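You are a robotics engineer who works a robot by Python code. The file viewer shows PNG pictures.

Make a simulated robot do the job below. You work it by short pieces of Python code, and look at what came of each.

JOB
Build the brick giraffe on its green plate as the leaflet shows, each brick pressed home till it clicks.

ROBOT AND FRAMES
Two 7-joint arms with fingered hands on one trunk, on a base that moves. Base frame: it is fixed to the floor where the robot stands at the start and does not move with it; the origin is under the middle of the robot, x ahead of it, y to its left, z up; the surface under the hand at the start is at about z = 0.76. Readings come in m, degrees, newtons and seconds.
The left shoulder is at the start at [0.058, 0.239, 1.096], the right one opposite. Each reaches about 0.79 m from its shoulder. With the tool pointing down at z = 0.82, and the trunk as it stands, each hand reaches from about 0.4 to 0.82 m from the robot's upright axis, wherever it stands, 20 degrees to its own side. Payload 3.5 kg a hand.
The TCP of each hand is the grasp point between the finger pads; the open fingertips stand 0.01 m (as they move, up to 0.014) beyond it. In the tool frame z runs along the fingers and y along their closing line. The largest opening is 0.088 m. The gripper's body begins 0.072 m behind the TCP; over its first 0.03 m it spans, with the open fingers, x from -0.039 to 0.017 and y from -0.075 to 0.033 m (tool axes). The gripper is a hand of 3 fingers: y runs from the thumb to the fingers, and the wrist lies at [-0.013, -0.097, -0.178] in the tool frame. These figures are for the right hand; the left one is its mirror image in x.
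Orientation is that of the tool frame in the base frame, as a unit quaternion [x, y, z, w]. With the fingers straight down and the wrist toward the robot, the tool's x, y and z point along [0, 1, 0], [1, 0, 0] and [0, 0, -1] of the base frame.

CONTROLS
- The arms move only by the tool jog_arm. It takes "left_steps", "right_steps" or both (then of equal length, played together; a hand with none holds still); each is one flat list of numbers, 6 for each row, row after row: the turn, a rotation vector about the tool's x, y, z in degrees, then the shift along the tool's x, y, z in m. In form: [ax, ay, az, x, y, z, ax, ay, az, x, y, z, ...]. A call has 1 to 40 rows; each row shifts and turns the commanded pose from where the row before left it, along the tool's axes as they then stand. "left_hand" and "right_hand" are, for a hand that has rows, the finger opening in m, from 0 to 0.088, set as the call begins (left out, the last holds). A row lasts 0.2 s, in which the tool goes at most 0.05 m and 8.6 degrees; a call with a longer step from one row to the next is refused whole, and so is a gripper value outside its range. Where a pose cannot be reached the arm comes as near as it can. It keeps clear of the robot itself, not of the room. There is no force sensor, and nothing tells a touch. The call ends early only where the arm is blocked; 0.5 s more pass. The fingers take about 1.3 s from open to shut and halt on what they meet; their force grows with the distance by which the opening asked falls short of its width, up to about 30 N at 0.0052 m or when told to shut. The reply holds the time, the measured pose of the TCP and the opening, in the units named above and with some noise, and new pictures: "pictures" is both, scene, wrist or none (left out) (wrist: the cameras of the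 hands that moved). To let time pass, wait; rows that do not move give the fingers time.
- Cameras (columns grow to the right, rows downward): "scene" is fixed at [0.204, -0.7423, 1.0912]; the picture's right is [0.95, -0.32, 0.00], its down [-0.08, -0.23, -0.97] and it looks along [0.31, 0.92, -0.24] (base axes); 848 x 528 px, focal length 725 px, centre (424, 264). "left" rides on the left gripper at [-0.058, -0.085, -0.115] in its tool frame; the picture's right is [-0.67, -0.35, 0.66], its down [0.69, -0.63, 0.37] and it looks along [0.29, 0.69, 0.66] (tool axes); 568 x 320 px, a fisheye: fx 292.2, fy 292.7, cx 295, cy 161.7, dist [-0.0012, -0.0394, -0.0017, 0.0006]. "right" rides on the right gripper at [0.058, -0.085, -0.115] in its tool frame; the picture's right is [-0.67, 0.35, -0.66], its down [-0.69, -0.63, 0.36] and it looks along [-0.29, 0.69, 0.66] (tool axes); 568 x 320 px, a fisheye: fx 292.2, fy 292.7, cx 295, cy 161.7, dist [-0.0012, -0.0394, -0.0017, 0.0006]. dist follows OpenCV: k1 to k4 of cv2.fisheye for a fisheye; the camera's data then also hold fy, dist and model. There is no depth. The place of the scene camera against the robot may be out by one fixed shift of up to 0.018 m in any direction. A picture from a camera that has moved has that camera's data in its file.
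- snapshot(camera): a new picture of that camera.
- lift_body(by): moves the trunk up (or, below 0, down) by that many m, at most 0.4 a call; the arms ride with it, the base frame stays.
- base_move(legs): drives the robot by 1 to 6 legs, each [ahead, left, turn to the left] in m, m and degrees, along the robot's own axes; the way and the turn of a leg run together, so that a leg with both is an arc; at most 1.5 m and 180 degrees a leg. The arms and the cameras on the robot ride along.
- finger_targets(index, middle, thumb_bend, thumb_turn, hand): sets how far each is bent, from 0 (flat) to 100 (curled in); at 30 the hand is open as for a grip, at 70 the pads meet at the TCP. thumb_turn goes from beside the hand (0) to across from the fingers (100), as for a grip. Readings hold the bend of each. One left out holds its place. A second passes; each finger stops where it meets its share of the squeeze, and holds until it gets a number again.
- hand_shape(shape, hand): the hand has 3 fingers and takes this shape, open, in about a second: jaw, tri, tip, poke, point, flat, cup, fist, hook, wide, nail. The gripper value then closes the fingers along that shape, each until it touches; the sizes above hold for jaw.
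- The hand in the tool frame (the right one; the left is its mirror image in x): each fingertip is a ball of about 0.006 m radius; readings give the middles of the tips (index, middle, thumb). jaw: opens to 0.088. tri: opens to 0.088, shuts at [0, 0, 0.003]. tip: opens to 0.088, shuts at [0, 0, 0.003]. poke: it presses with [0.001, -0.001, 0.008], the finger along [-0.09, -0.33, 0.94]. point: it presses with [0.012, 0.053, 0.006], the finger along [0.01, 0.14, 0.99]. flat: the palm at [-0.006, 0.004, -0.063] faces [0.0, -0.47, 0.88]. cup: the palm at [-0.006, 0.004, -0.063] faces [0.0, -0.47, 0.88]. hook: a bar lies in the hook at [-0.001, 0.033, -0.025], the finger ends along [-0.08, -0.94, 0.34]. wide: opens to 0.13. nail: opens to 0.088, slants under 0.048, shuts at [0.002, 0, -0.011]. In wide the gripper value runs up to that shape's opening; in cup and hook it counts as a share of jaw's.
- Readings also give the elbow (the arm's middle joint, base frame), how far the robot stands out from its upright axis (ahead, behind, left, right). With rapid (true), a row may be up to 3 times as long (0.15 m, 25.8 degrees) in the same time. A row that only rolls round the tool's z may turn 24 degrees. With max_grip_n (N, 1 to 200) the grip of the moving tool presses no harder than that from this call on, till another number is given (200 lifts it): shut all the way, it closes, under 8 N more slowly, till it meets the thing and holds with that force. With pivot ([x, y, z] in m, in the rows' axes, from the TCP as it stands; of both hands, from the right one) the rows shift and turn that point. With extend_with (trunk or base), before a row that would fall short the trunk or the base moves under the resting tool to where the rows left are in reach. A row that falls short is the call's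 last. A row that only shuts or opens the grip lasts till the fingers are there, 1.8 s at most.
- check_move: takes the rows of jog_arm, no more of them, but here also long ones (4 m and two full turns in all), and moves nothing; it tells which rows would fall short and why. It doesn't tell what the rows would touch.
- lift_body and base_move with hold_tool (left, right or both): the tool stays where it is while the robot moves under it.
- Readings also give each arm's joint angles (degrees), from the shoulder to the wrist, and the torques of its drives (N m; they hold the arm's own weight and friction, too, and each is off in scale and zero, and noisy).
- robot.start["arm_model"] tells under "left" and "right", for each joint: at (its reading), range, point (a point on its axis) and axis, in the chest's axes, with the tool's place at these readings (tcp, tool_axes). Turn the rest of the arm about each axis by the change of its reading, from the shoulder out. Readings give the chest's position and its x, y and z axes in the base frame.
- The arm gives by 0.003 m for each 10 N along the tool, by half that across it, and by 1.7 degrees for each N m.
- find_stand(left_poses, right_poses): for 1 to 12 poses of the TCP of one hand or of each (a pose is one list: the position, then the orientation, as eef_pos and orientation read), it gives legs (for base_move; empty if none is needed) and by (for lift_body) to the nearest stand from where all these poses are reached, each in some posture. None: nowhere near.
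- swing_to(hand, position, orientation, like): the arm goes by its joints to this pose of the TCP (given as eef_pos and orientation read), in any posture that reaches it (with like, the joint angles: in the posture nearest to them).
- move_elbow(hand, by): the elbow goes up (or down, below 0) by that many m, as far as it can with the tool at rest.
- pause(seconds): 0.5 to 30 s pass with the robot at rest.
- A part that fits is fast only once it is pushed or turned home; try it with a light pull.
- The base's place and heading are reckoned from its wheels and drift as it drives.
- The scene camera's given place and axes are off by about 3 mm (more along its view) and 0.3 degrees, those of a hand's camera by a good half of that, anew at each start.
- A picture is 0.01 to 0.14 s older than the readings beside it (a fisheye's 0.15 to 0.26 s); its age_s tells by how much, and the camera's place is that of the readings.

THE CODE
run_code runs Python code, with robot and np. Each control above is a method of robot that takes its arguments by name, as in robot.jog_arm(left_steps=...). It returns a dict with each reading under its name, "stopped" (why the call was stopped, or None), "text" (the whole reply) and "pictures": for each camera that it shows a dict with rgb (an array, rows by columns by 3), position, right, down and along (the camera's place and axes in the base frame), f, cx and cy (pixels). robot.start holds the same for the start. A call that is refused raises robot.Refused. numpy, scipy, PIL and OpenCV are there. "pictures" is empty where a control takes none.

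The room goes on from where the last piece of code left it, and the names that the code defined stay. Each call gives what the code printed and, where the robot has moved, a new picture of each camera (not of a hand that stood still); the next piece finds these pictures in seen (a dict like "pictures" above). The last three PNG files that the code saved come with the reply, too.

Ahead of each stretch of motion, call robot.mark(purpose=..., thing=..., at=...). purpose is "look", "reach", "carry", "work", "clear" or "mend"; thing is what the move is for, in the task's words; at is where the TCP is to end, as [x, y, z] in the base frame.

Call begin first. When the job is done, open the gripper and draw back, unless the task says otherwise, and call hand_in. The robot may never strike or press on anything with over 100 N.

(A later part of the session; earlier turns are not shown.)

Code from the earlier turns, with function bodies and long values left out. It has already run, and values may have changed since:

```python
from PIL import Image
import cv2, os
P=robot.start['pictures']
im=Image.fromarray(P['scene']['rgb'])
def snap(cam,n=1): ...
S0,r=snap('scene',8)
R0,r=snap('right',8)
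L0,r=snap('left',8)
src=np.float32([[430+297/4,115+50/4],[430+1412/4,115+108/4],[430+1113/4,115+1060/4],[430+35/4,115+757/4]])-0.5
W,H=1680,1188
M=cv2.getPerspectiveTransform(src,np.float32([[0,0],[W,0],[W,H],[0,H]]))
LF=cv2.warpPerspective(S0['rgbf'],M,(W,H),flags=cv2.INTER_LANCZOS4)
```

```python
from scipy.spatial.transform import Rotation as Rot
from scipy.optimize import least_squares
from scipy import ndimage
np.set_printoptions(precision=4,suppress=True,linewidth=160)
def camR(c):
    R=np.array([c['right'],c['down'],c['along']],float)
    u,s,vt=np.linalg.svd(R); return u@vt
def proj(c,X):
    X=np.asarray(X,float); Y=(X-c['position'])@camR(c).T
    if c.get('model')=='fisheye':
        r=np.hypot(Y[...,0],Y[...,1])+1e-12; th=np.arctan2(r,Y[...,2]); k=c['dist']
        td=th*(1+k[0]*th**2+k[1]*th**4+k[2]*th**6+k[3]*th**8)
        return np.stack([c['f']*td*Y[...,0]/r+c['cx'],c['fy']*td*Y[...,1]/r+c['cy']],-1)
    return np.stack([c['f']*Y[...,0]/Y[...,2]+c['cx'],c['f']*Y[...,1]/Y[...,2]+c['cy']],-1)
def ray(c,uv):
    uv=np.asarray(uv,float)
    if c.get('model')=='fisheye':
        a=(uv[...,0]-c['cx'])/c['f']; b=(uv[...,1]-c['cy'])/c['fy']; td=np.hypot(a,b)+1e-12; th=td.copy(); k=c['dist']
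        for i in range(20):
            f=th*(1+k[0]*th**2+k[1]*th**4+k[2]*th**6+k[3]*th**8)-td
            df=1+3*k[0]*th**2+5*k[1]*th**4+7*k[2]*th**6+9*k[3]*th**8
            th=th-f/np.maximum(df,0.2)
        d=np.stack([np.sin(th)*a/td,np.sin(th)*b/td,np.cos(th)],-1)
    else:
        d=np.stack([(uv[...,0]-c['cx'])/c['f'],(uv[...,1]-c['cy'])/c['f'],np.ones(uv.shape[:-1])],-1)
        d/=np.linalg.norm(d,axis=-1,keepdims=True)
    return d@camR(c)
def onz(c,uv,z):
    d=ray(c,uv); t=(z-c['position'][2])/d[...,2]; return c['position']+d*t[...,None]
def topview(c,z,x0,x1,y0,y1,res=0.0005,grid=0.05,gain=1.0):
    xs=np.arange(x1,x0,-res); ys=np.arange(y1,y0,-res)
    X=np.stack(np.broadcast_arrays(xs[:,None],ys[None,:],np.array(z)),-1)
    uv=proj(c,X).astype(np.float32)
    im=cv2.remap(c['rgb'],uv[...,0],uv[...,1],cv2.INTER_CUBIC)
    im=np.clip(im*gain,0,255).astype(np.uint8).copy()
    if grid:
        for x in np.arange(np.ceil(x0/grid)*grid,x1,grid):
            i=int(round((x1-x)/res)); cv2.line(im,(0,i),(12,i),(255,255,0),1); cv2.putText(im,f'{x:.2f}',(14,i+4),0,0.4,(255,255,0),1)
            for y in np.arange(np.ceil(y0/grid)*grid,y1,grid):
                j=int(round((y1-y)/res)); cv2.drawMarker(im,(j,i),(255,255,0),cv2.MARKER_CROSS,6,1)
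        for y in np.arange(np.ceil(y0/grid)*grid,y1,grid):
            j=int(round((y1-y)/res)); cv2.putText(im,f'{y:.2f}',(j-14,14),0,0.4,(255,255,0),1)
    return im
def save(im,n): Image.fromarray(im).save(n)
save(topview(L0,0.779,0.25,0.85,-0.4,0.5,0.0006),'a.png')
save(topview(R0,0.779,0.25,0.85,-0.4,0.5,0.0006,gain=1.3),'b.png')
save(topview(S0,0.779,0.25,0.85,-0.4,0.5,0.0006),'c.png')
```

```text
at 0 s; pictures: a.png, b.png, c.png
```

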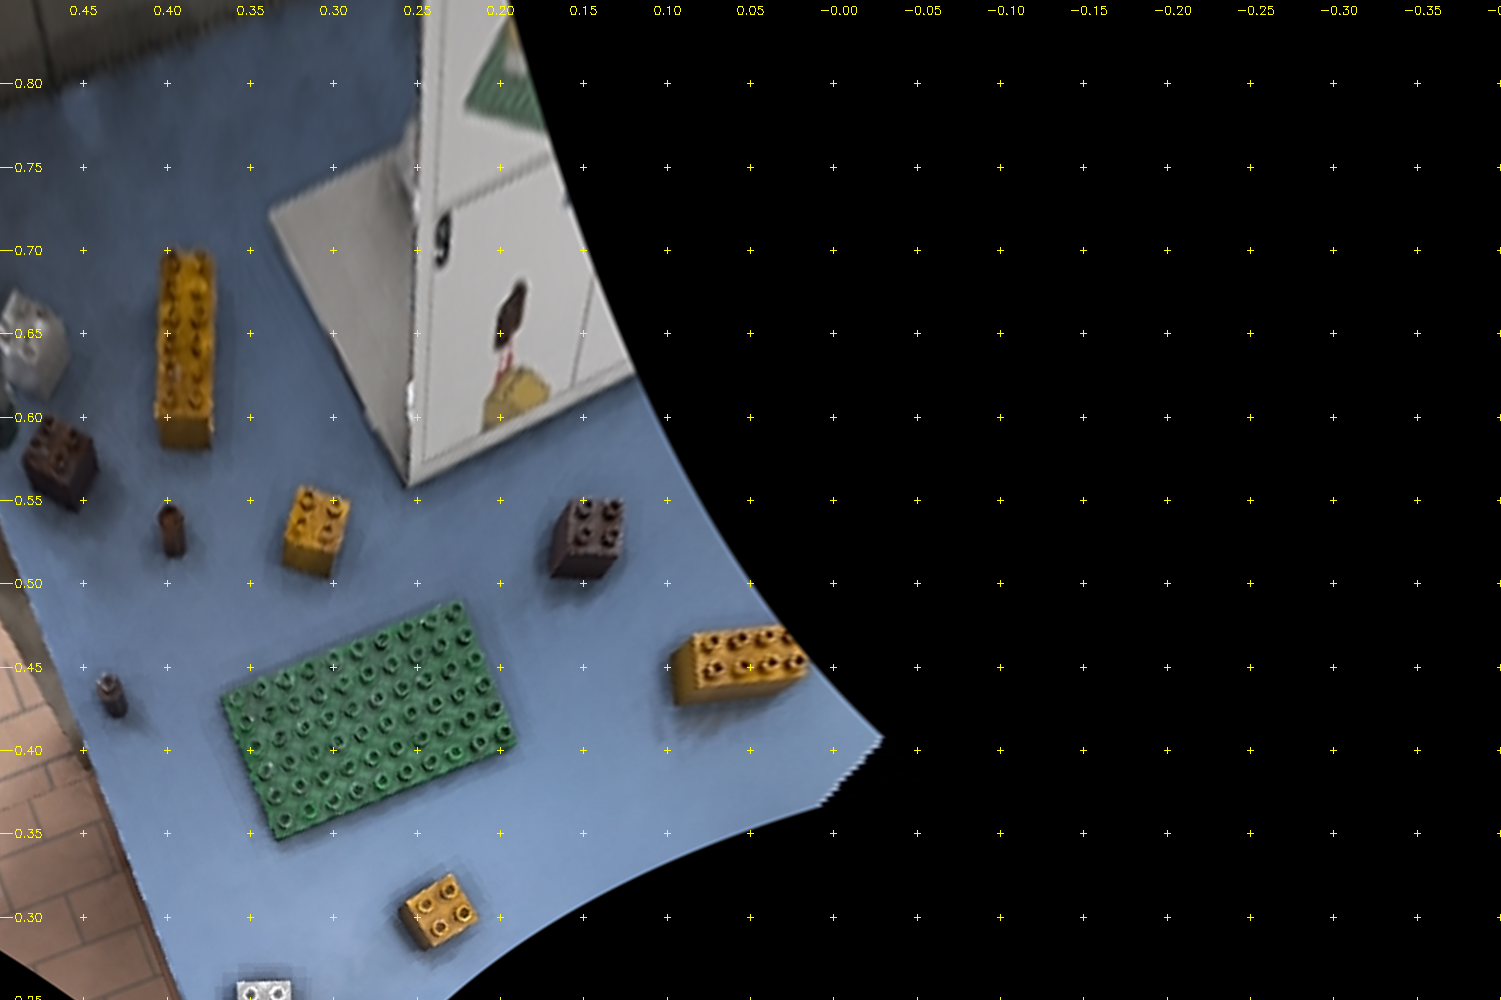

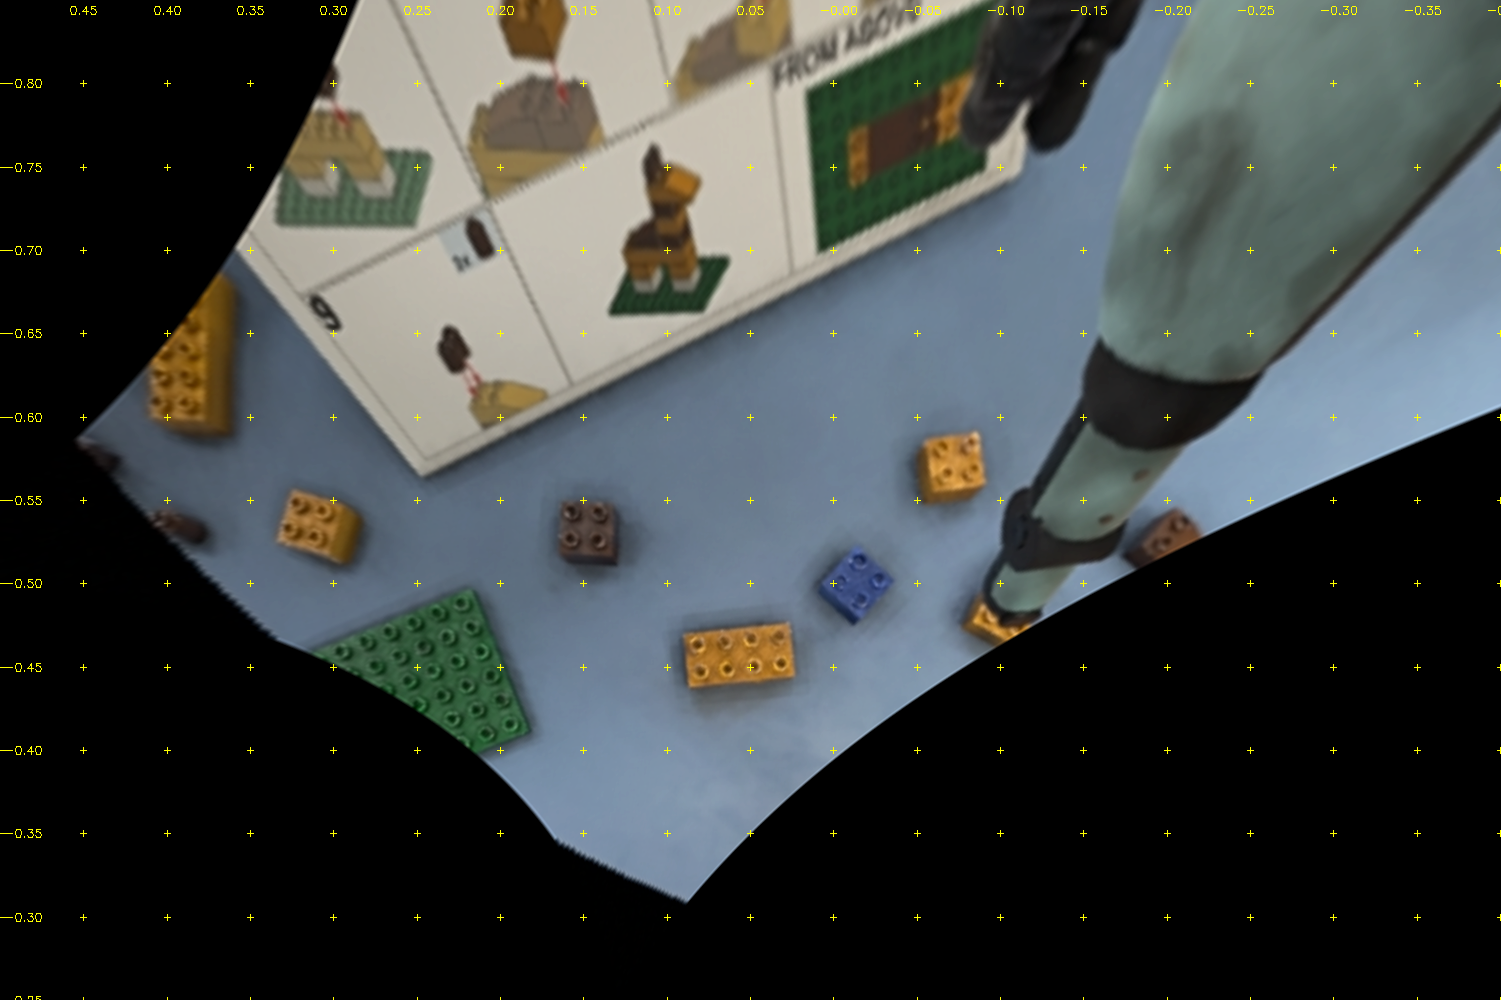

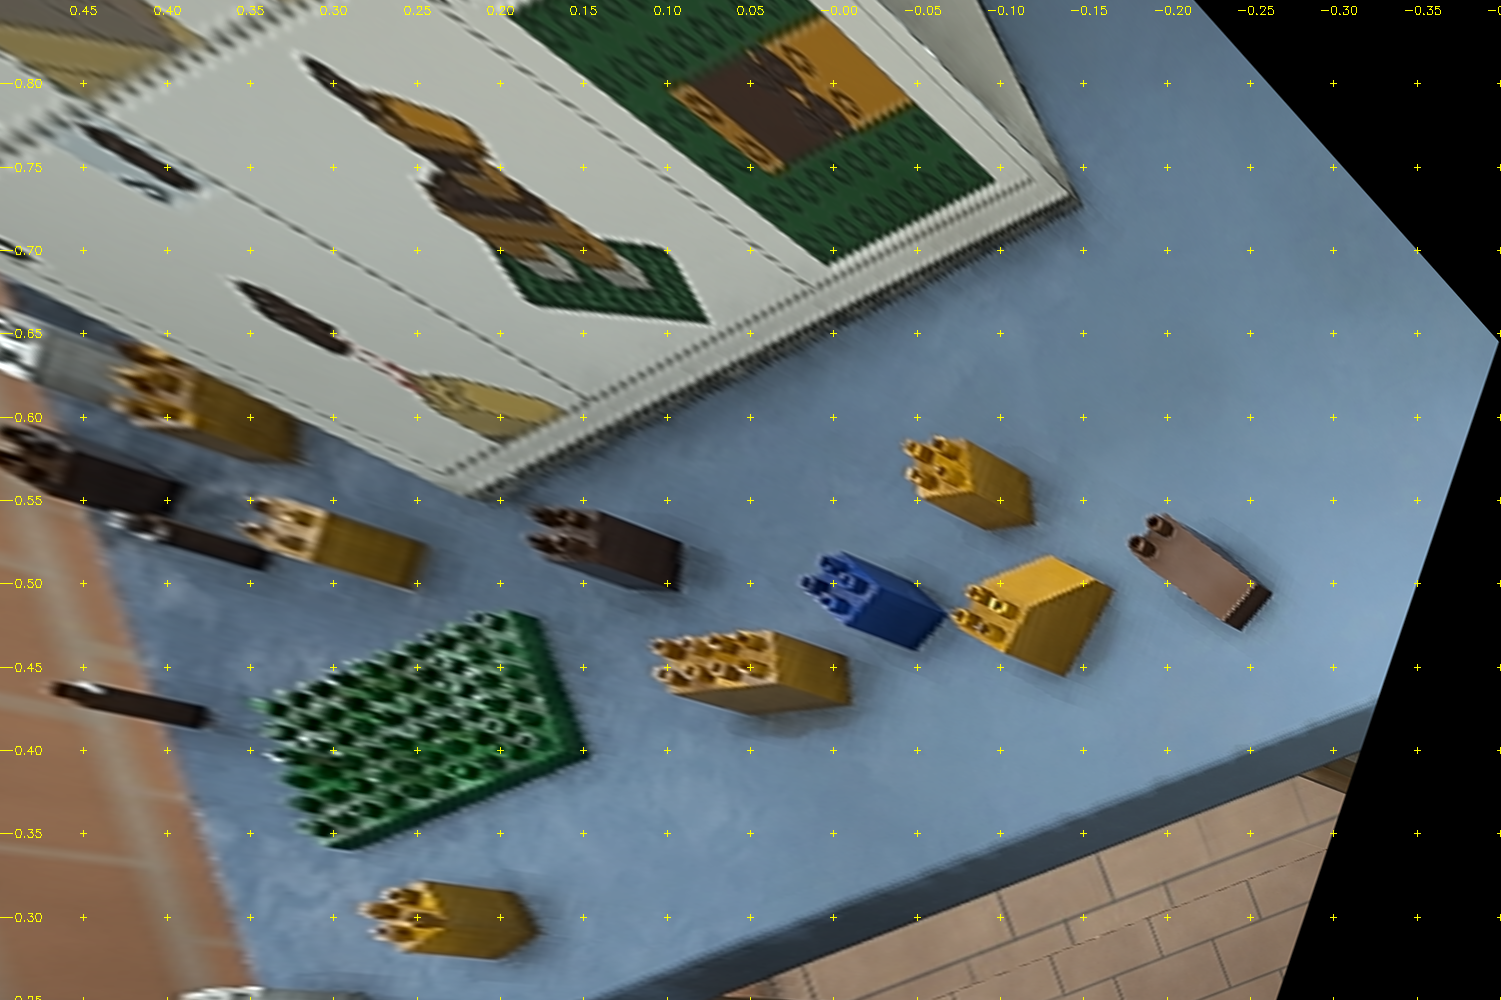

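```python
lib = r'''
import numpy as np, cv2
from scipy.spatial.transform import Rotation as Rot
from scipy.optimize import least_squares
from scipy import ndimage
from PIL import Image
PIT=0.016; BH=0.0192; SH=0.0045; SR=0.0047; SRI=0.0030; GAP=0.0001
def T_(p,R=None):
    T=np.eye(4); T[:3,3]=p
    if R is not None: T[:3,:3]=R
    return T
def Rz(a): return Rot.from_euler('z',a,degrees=True).as_matrix()
def Txy(x,y,z,yaw): return T_([x,y,z],Rz(yaw))
def dT(v): return T_(v[:3],Rot.from_rotvec(v[3:6]).as_matrix())
def app(T,X): return np.asarray(X)@T[:3,:3].T+T[:3,3]
inv=np.linalg.inv
class Model:
    # prism: convex profile in (x,z), extruded in y; origin: middle of the bottom
    def __init__(s,prof=None,w=None,studs=(),h=BH,rnd=None):
        s.prof=prof; s.w=w; s.studs=list(studs); s.h=h; s.rnd=rnd
        s.edges=[]; s.planes=[]
        if prof is not None:
            n=len(prof)
            for i in range(n):
                a=prof[i]; b=prof[(i+1)%n]
                for y in (-w/2,w/2): s.edges.append((np.array([a[0],y,a[1]]),np.array([b[0],y,b[1]])))
                s.edges.append((np.array([a[0],-w/2,a[1]]),np.array([a[0],w/2,a[1]])))
                t=np.array([b[0]-a[0],b[1]-a[1]]); nn=np.array([t[1],0,-t[0]]); nn/=np.linalg.norm(nn)
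                s.planes.append((nn,nn@np.array([a[0],0,a[1]])))
            s.planes+= [(np.array([0,1.,0]),w/2),(np.array([0,-1.,0]),w/2)]
    def cyls(s):
        c=[(x,y,s.h,s.h+SH,SR) for x,y in s.studs]
        if s.rnd: c.append((0,0,0,s.h,s.rnd))
        return c
    def samples(s,C,step=0.0015,studs=True,bottom=True):
        P=[];Tn=[];K=[]
        for a,b in s.edges:
            L=np.linalg.norm(b-a); n=max(2,int(L/step)); t=(np.arange(n)+.5)/n
            t=t[(t*L>0.001)&((1-t)*L>0.001)]
            k=1 if (a[2]<1e-6 and b[2]<1e-6) else 0
            if k==1 and not bottom: continue
            P+=list(a+t[:,None]*(b-a)); Tn+=[(b-a)/L]*len(t); K+=[k]*len(t)
        def circ(x,y,z,r,k):
            n=max(8,int(2*np.pi*r/step)); an=np.arange(n)*2*np.pi/n
            for q in an: P.append(np.array([x+r*np.cos(q),y+r*np.sin(q),z])); Tn.append(np.array([-np.sin(q),np.cos(q),0])); K.append(k)
        def sil(x,y,z0,z1,r,k):
            d=C[:2]-[x,y]; D=np.linalg.norm(d)
            if D<=r: return
            a0=np.arctan2(d[1],d[0]); da=np.arccos(r/D); n=max(1,int((z1-z0)/step))
            for q in (a0-da,a0+da):
                for z in z0+(np.arange(n)+.5)/n*(z1-z0): P.append(np.array([x+r*np.cos(q),y+r*np.sin(q),z])); Tn.append(np.array([0,0,1.])); K.append(k)
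        if s.rnd:
            circ(0,0,s.h,s.rnd,0); sil(0,0,0,s.h,s.rnd,0)
            if bottom: circ(0,0,0,s.rnd,1)
        if studs:
            for x,y in s.studs:
                circ(x,y,s.h+SH,SR,2); circ(x,y,s.h+SH,SRI,3); circ(x,y,s.h,SR,4); sil(x,y,s.h,s.h+SH,SR,5)
        return np.array(P),np.array(Tn),np.array(K)
    def blocks(s,P,C,eps=0.00015):
        D=C-P; L=np.linalg.norm(D,axis=1); D=D/L[:,None]; out=np.zeros(len(P),bool)
        if s.planes:
            t0=np.zeros(len(P)); t1=L.copy()
            for n,d in s.planes:
                num=(d-eps)-P@n; den=D@n; den=np.where(abs(den)<1e-9,1e-9,den); t=num/den
                t1=np.where(den>0,np.minimum(t1,t),t1); t0=np.where(den<0,np.maximum(t0,t),t0)
            out|=t1>t0
        for x,y,z0,z1,r in s.cyls():
            r=r-eps; px=P[:,0]-x; py=P[:,1]-y; a=D[:,0]**2+D[:,1]**2+1e-12; b=px*D[:,0]+py*D[:,1]; c=px*px+py*py-r*r
            di=b*b-a*c; ok=di>0; sq=np.sqrt(np.maximum(di,0)); ta=(-b-sq)/a; tb=(-b+sq)/a
            dz=np.where(abs(D[:,2])<1e-9,1e-9,D[:,2]); u=(z0-eps-P[:,2])/dz; v=(z1-eps-P[:,2])/dz
            t0=np.maximum(np.maximum(ta,np.minimum(u,v)),0); t1=np.minimum(tb,np.maximum(u,v))
            out|=ok&(t1>t0)
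        return out
def grid(nx,ny,cols=None): return [((i-(nx-1)/2)*PIT,(j-(ny-1)/2)*PIT) for i in (cols if cols is not None else range(nx)) for j in range(ny)]
def box(nx,ny,h=BH):
    a=nx*PIT/2-GAP
    return Model([(-a,0),(a,0),(a,h),(-a,h)],ny*PIT-2*GAP,grid(nx,ny),h)
def slope(nx,ns,lip):
    a=nx*PIT/2-GAP
    return Model([(-a,0),(a,0),(a,lip),(-nx*PIT/2+ns*PIT,BH),(-a,BH)],2*PIT-2*GAP,grid(nx,2,range(ns)),BH)
def gradim(c,sig=0.7):
    key=('g',sig)
    if key not in c:
        f=c.get('rgbf',c['rgb']).astype(np.float32); f=np.sqrt(f+8)*12
        c[key]=(np.stack([ndimage.gaussian_filter(f[...,k],sig,order=(0,1)) for k in range(3)],-1),np.stack([ndimage.gaussian_filter(f[...,k],sig,order=(1,0)) for k in range(3)],-1))
    return c[key]
def bil(im,uv):
    return np.stack([ndimage.map_coordinates(im[...,k],[uv[...,1],uv[...,0]],order=1,mode='nearest') for k in range(im.shape[-1])],-1)
'''
open('lib.py','w').write(lib); exec(lib)
def vis_samples(c,m,T,occ=(),step=0.0015,studs=True,bottom=True,kinds=None):
    C=app(inv(T),c['position']); P,Tn,K=m.samples(C,step,studs,bottom)
    v=~m.blocks(P,C)
    Pw=app(T,P)
    for m2,T2 in occ:
        if m2 is m and T2 is T: continue
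        Ti=inv(T2); v&=~m2.blocks(app(Ti,Pw),app(Ti,c['position']))
    uv=proj(c,Pw); H,W=c['rgb'].shape[:2]
    v&=(uv[:,0]>2)&(uv[:,0]<W-3)&(uv[:,1]>2)&(uv[:,1]<H-3)&((Pw-c['position'])@c['along']>0.01)
    if c.get('mask') is not None:
        ii=np.clip(np.round(uv).astype(int),0,[W-1,H-1]); v&=~c['mask'][ii[:,1],ii[:,0]]
    if kinds is not None: v&=np.isin(K,kinds)
    return P[v],Tn[v],K[v]
def match(c,T,P,Tn,rng=3.0,sig=0.7,thr=1.5):
    uv=proj(c,app(T,P)); uv2=proj(c,app(T,P+Tn*1e-4)); t=uv2-uv; t/=np.linalg.norm(t,axis=1,keepdims=True)+1e-12
    n=np.stack([-t[:,1],t[:,0]],1); s=np.arange(-rng-0.25,rng+0.26,0.25)
    q=uv[:,None]+s[None,:,None]*n[:,None]
    gx,gy=gradim(c,sig); g=np.linalg.norm(bil(gx,q)*n[:,None,0:1]+bil(gy,q)*n[:,None,1:2],axis=-1)
    g=ndimage.gaussian_filter1d(g,1.2,axis=1,mode='nearest')
    pk=np.zeros_like(g); pk[:,1:-1]=np.where((g[:,1:-1]>=g[:,:-2])&(g[:,1:-1]>g[:,2:]),g[:,1:-1],0)
    i=np.argmax(pk*np.exp(-0.5*(s/(rng*0.7))**2),1); r=np.arange(len(P)); gm=pk[r,i]; i=np.clip(i,1,len(s)-2)
    a,b,d=g[r,i-1],g[r,i],g[r,i+1]; off=np.clip(0.5*(a-d)/(a-2*b+d-1e-9),-1,1)
    w=np.where(gm>thr,np.sqrt(np.minimum(gm,12)/12),0)
    return uv+(s[i]+off*0.25)[:,None]*n,n,w
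def overlay(c,items,roi=None,z=6,pad=14,gain=1.0,occ=True,studs=True,gam=0.8,draw=True):
    pts=[]
    for m,T in items:
        P,_,_=vis_samples(c,m,T,items if occ else (),step=0.0008 if c.get('model') else 0.0015,studs=studs)
        if len(P): pts.append(proj(c,app(T,P)))
    pts=np.concatenate(pts) if pts else np.zeros((0,2))
    H,W=c['rgb'].shape[:2]
    if roi is None: roi=(max(0,int(pts[:,0].min())-pad),max(0,int(pts[:,1].min())-pad),min(W,int(pts[:,0].max())+pad),min(H,int(pts[:,1].max())+pad))
    x0,y0,x1,y1=roi
    f=c.get('rgbf',c['rgb']).astype(np.float32)[y0:y1,x0:x1]
    im=cv2.resize(f,None,fx=z,fy=z,interpolation=cv2.INTER_CUBIC); im=(np.clip(im*gain/255,0,1)**gam*255).astype(np.uint8)
    if draw:
        for p in pts:
            q=(p-[x0,y0]+.5)*z-.5; cv2.circle(im,(int(round(q[0]*8)),int(round(q[1]*8))),8,(255,0,255),-1,cv2.LINE_AA,3)
    return im
def tile(ims,W=1700):
    rows=[];cur=[];w=0
    for im in ims:
        if cur and w+im.shape[1]>W: rows.append(cur);cur=[];w=0
        cur.append(im); w+=im.shape[1]+4
    rows.append(cur); Wm=max(sum(i.shape[1]+4 for i in r) for r in rows); Hs=[max(i.shape[0] for i in r)+4 for r in rows]
    out=np.zeros((sum(Hs),Wm,3),np.uint8); y=0
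    for r,h in zip(rows,Hs):
        x=0
        for i in r: out[y:y+i.shape[0],x:x+i.shape[1]]=i; x+=i.shape[1]+4
        y+=h
    return out
M22=box(2,2); M24=box(4,2); M26=box(6,2); PH=0.0048; MPL=box(10,6,PH); MYS=slope(4,2,0.006); MBS=slope(3,1,0.005); MR=Model(studs=[(0,0)],rnd=0.0078)
ZT=0.76
OB={'PL':[MPL,0.428,0.275,-70.5],'W1':[M22,0.246,0.342,0],'W2':[M22,0.654,0.485,-25],'Ya':[M22,0.302,0.235,28],'Yb':[M22,0.539,0.310,-17],'Yc':[M22,0.573,-0.072,8],
'Y6':[M26,0.648,0.388,0],'Ba':[M22,0.532,0.145,0],'Bb':[M22,0.58,0.465,-30],'Ra':[MR,0.537,0.398,0],'Rb':[MR,0.437,0.435,0],'YS':[MYS,0.488,-0.11,-40],'BS':[MBS,0.515,-0.205,-130],'X4':[M24,0.458,0.057,-86],'XB':[M22,0.50,-0.014,45]}
def OT(k): m,x,y,a=OB[k]; return Txy(x,y,ZT,a)
items=[(OB[k][0],OT(k)) for k in OB]
save(overlay(S0,items,roi=(190,240,600,480),z=4,studs=False),'a.png')
save(overlay(L0,items,roi=(270,0,568,290),z=5,studs=False),'b.png')
save(overlay(R0,items,roi=(0,0,320,320),z=4,studs=False),'c.png')
```

```text
at 0 s; pictures: a.png, b.png, c.png
```

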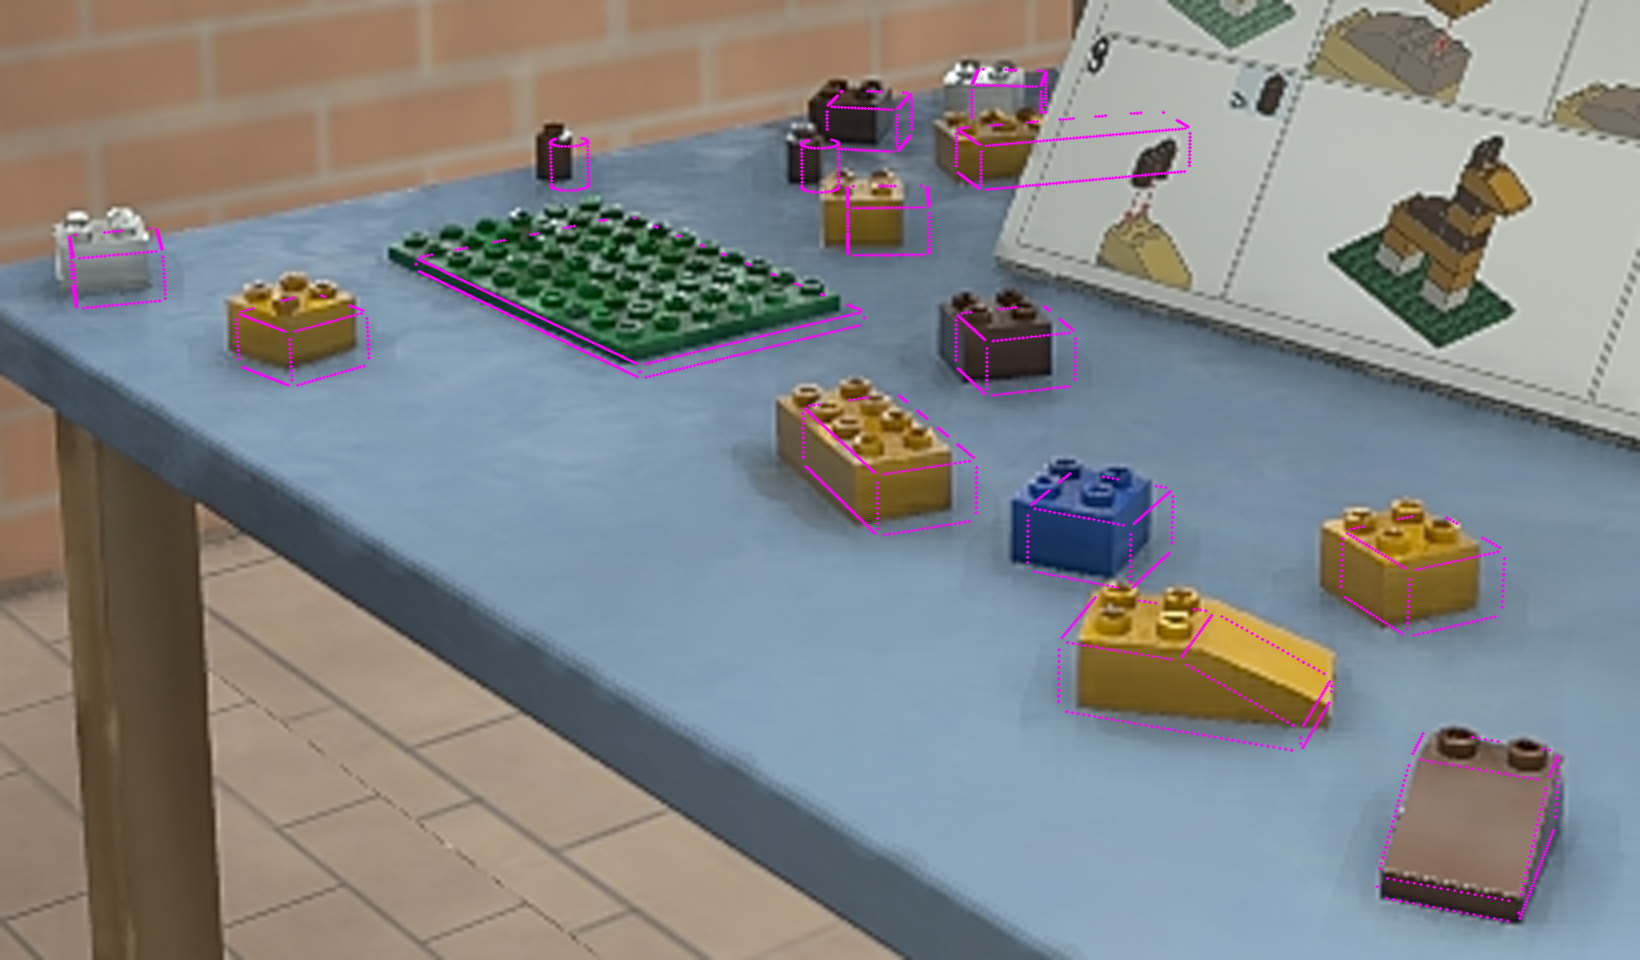

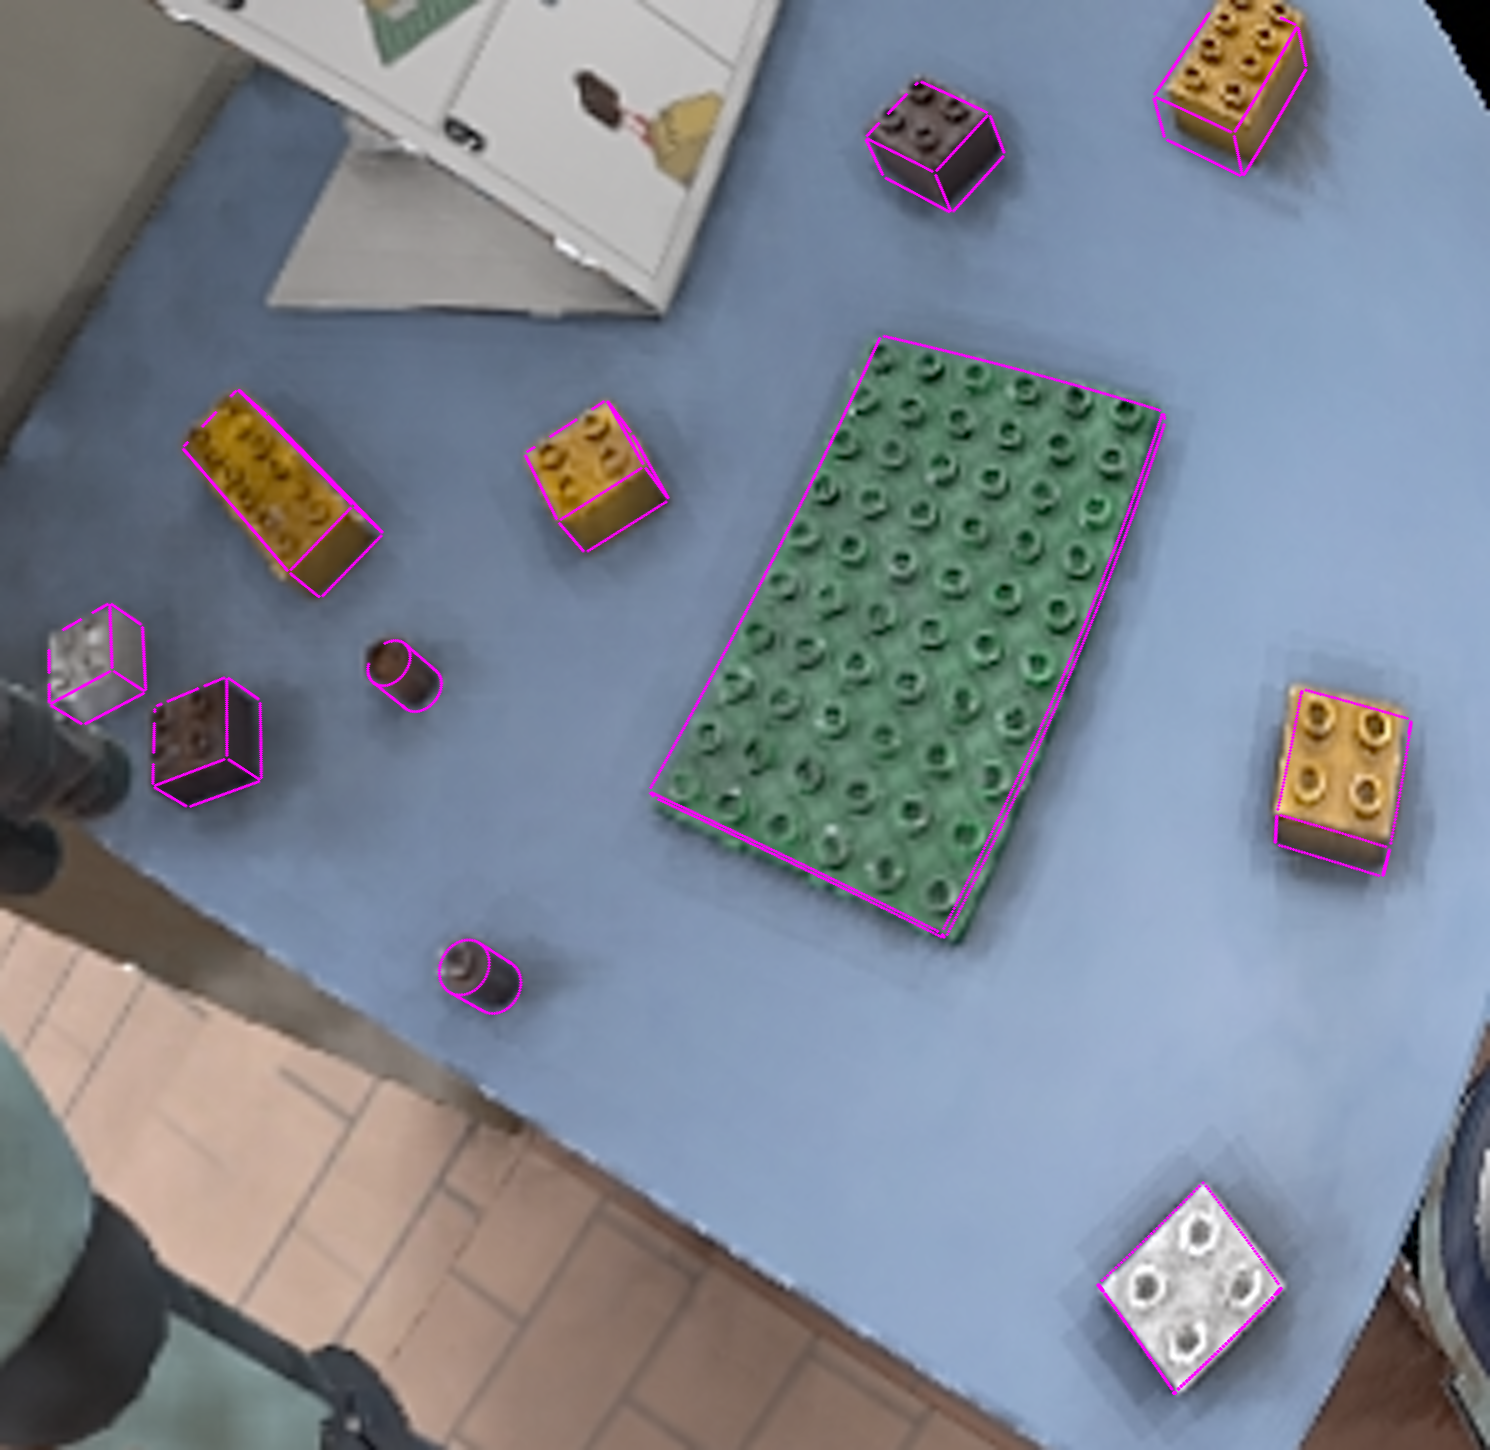

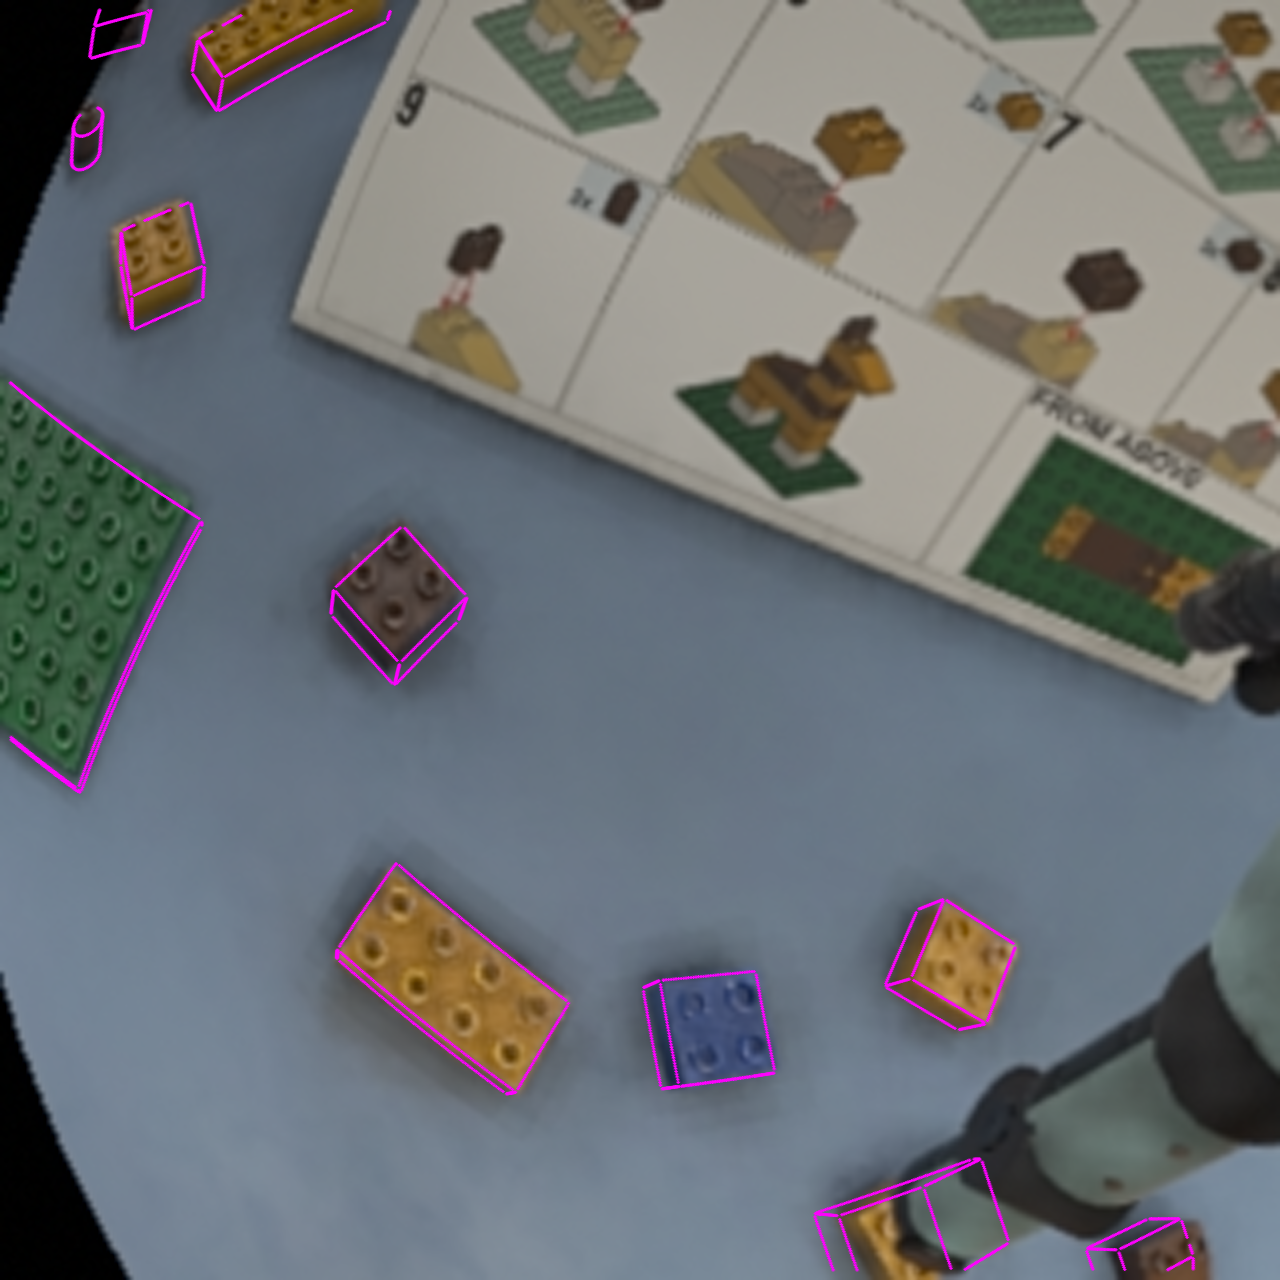

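```python
def camT(c): return T_(c['position'],camR(c).T)
def with_T(c,T):
    q=dict(c); q['position']=T[:3,3].copy(); q['right'],q['down'],q['along']=T[:3,0].copy(),T[:3,1].copy(),T[:3,2].copy(); return q
def polymask(c,polys):
    m=np.zeros(c['rgb'].shape[:2],np.uint8)
    for p in polys: cv2.fillPoly(m,[np.int32(p)],1)
    return m>0
for c in (S0,L0,R0): gradim(c,0.7); gradim(c,1.0)
S0['mask']=polymask(S0,[[(503,126),(785,140),(710,382),(436,304)]])
R0['mask']=polymask(R0,[[(222,296),(300,230),(568,100),(568,320),(300,300),(240,319),(226,316)],[(0,0),(38,0),(14,40),(0,85)]])
L0['mask']=polymask(L0,[[(200,100),(280,132),(298,150),(296,165),(280,182),(200,180)]])
OB['YS']=[MYS,0.495,-0.11,-33]; OB['BS']=[MBS,0.519,-0.208,-130]; OB['PL']=[MPL,0.428,0.278,-69.5]; OB['Ya'][3]=24
keys=list(OB)
def bundle0(x0,iters,rngs,scale_free=False):
    x=x0.copy()
    cams=[S0,L0,R0]
    def unpack(x):
        cs=[with_T(c,camT(c)@dT(x[6*i:6*i+6])) for i,c in enumerate(cams)]
        z=x[18]; Ts={k:Txy(x[19+3*i],x[20+3*i],z,np.degrees(x[21+3*i])) for i,k in enumerate(keys)}
        return cs,Ts
    for rng in rngs:
        cs,Ts=unpack(x); its=[(OB[k][0],Ts[k]) for k in keys]; obs=[]
        for ci,c in enumerate(cs):
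            for k,(m,T) in zip(keys,its):
                P,Tn,K=vis_samples(c,m,T,its,step=0.002,kinds=(0,1) if (ci==0 or rng>1.6) else (0,1,3))
                if len(P)<8: continue
                q,n,w=match(c,T,P,Tn,rng,0.7 if rng<2.5 else 1.0)
                w=w*np.where(K==3,0.5,1)
                obs.append((ci,k,P,q,n,w))
        def res(x):
            cs,Ts=unpack(x); r=[]
            for ci,k,P,q,n,w in obs:
                e=((proj(cs[ci],app(Ts[k],P))-q)*n).sum(1); e=np.sign(e)*np.sqrt(np.log1p((e/0.5)**2))*0.5
                r.append(e*w*0.5)
            r.append(x[0:3]/0.012); r.append(x[3:6]/np.radians(0.3))
            for i in (1,2): r.append(x[6*i:6*i+3]/0.0012); r.append(x[6*i+3:6*i+6]/np.radians(0.2))
            return np.concatenate(r)
        s=least_squares(res,x,x_scale=0.001,max_nfev=8); x=s.x
    return x,unpack(x),s
x0=np.zeros(19+3*len(keys)); x0[0]=0.007; x0[1]=0.004; x0[18]=0.76
for i,k in enumerate(keys): x0[19+3*i:22+3*i]=[OB[k][1],OB[k][2],np.radians(OB[k][3])]
import time; t=time.time()
xb,(cs,Ts),s=bundle0(x0,0,[4,3,3,2,2,1.5,1.5,1.2]); print(time.time()-t)
print(xb[:18].reshape(3,6),xb[18])
for i,k in enumerate(keys): print(k,xb[19+3*i:21+3*i],np.degrees(xb[21+3*i]).round(1))
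items=[(OB[k][0],Ts[k]) for k in keys]
save(overlay(cs[0],items,roi=(190,240,600,480),z=4,studs=False),'a.png')
save(overlay(cs[1],items,roi=(270,0,568,290),z=5,studs=False),'b.png')
save(overlay(cs[2],items,roi=(0,0,320,320),z=4,studs=False),'c.png')
```

```text
28.470473766326904
[[ 0.0041  0.0046 -0.0073  0.002   0.0022 -0.0065]
 [-0.0001  0.0005  0.0012 -0.0037 -0.0023  0.0007]
 [ 0.0009  0.0004 -0.0008 -0.0007  0.0005 -0.0005]] 0.7596094405471809
PL [0.4255 0.2786] -68.9
W1 [0.2454 0.3435] 2.2
W2 [0.6537 0.4881] -21.2
Ya [0.3041 0.2373] 31.5
Yb [0.5365 0.3132] -16.8
Yc [ 0.573  -0.0747] 7.0
Y6 [0.6463 0.3924] 0.0
Ba [0.5328 0.1475] -2.9
Bb [0.5795 0.4688] -30.4
Ra [0.5377 0.4002] 448.5
Rb [0.4368 0.437 ] 160.7
YS [ 0.4976 -0.1141] -28.6
BS [ 0.518  -0.2138] -125.4
X4 [0.4564 0.0555] -84.3
XB [ 0.5006 -0.016 ] 47.9
at 0 s; pictures: a.png, b.png, c.png
```

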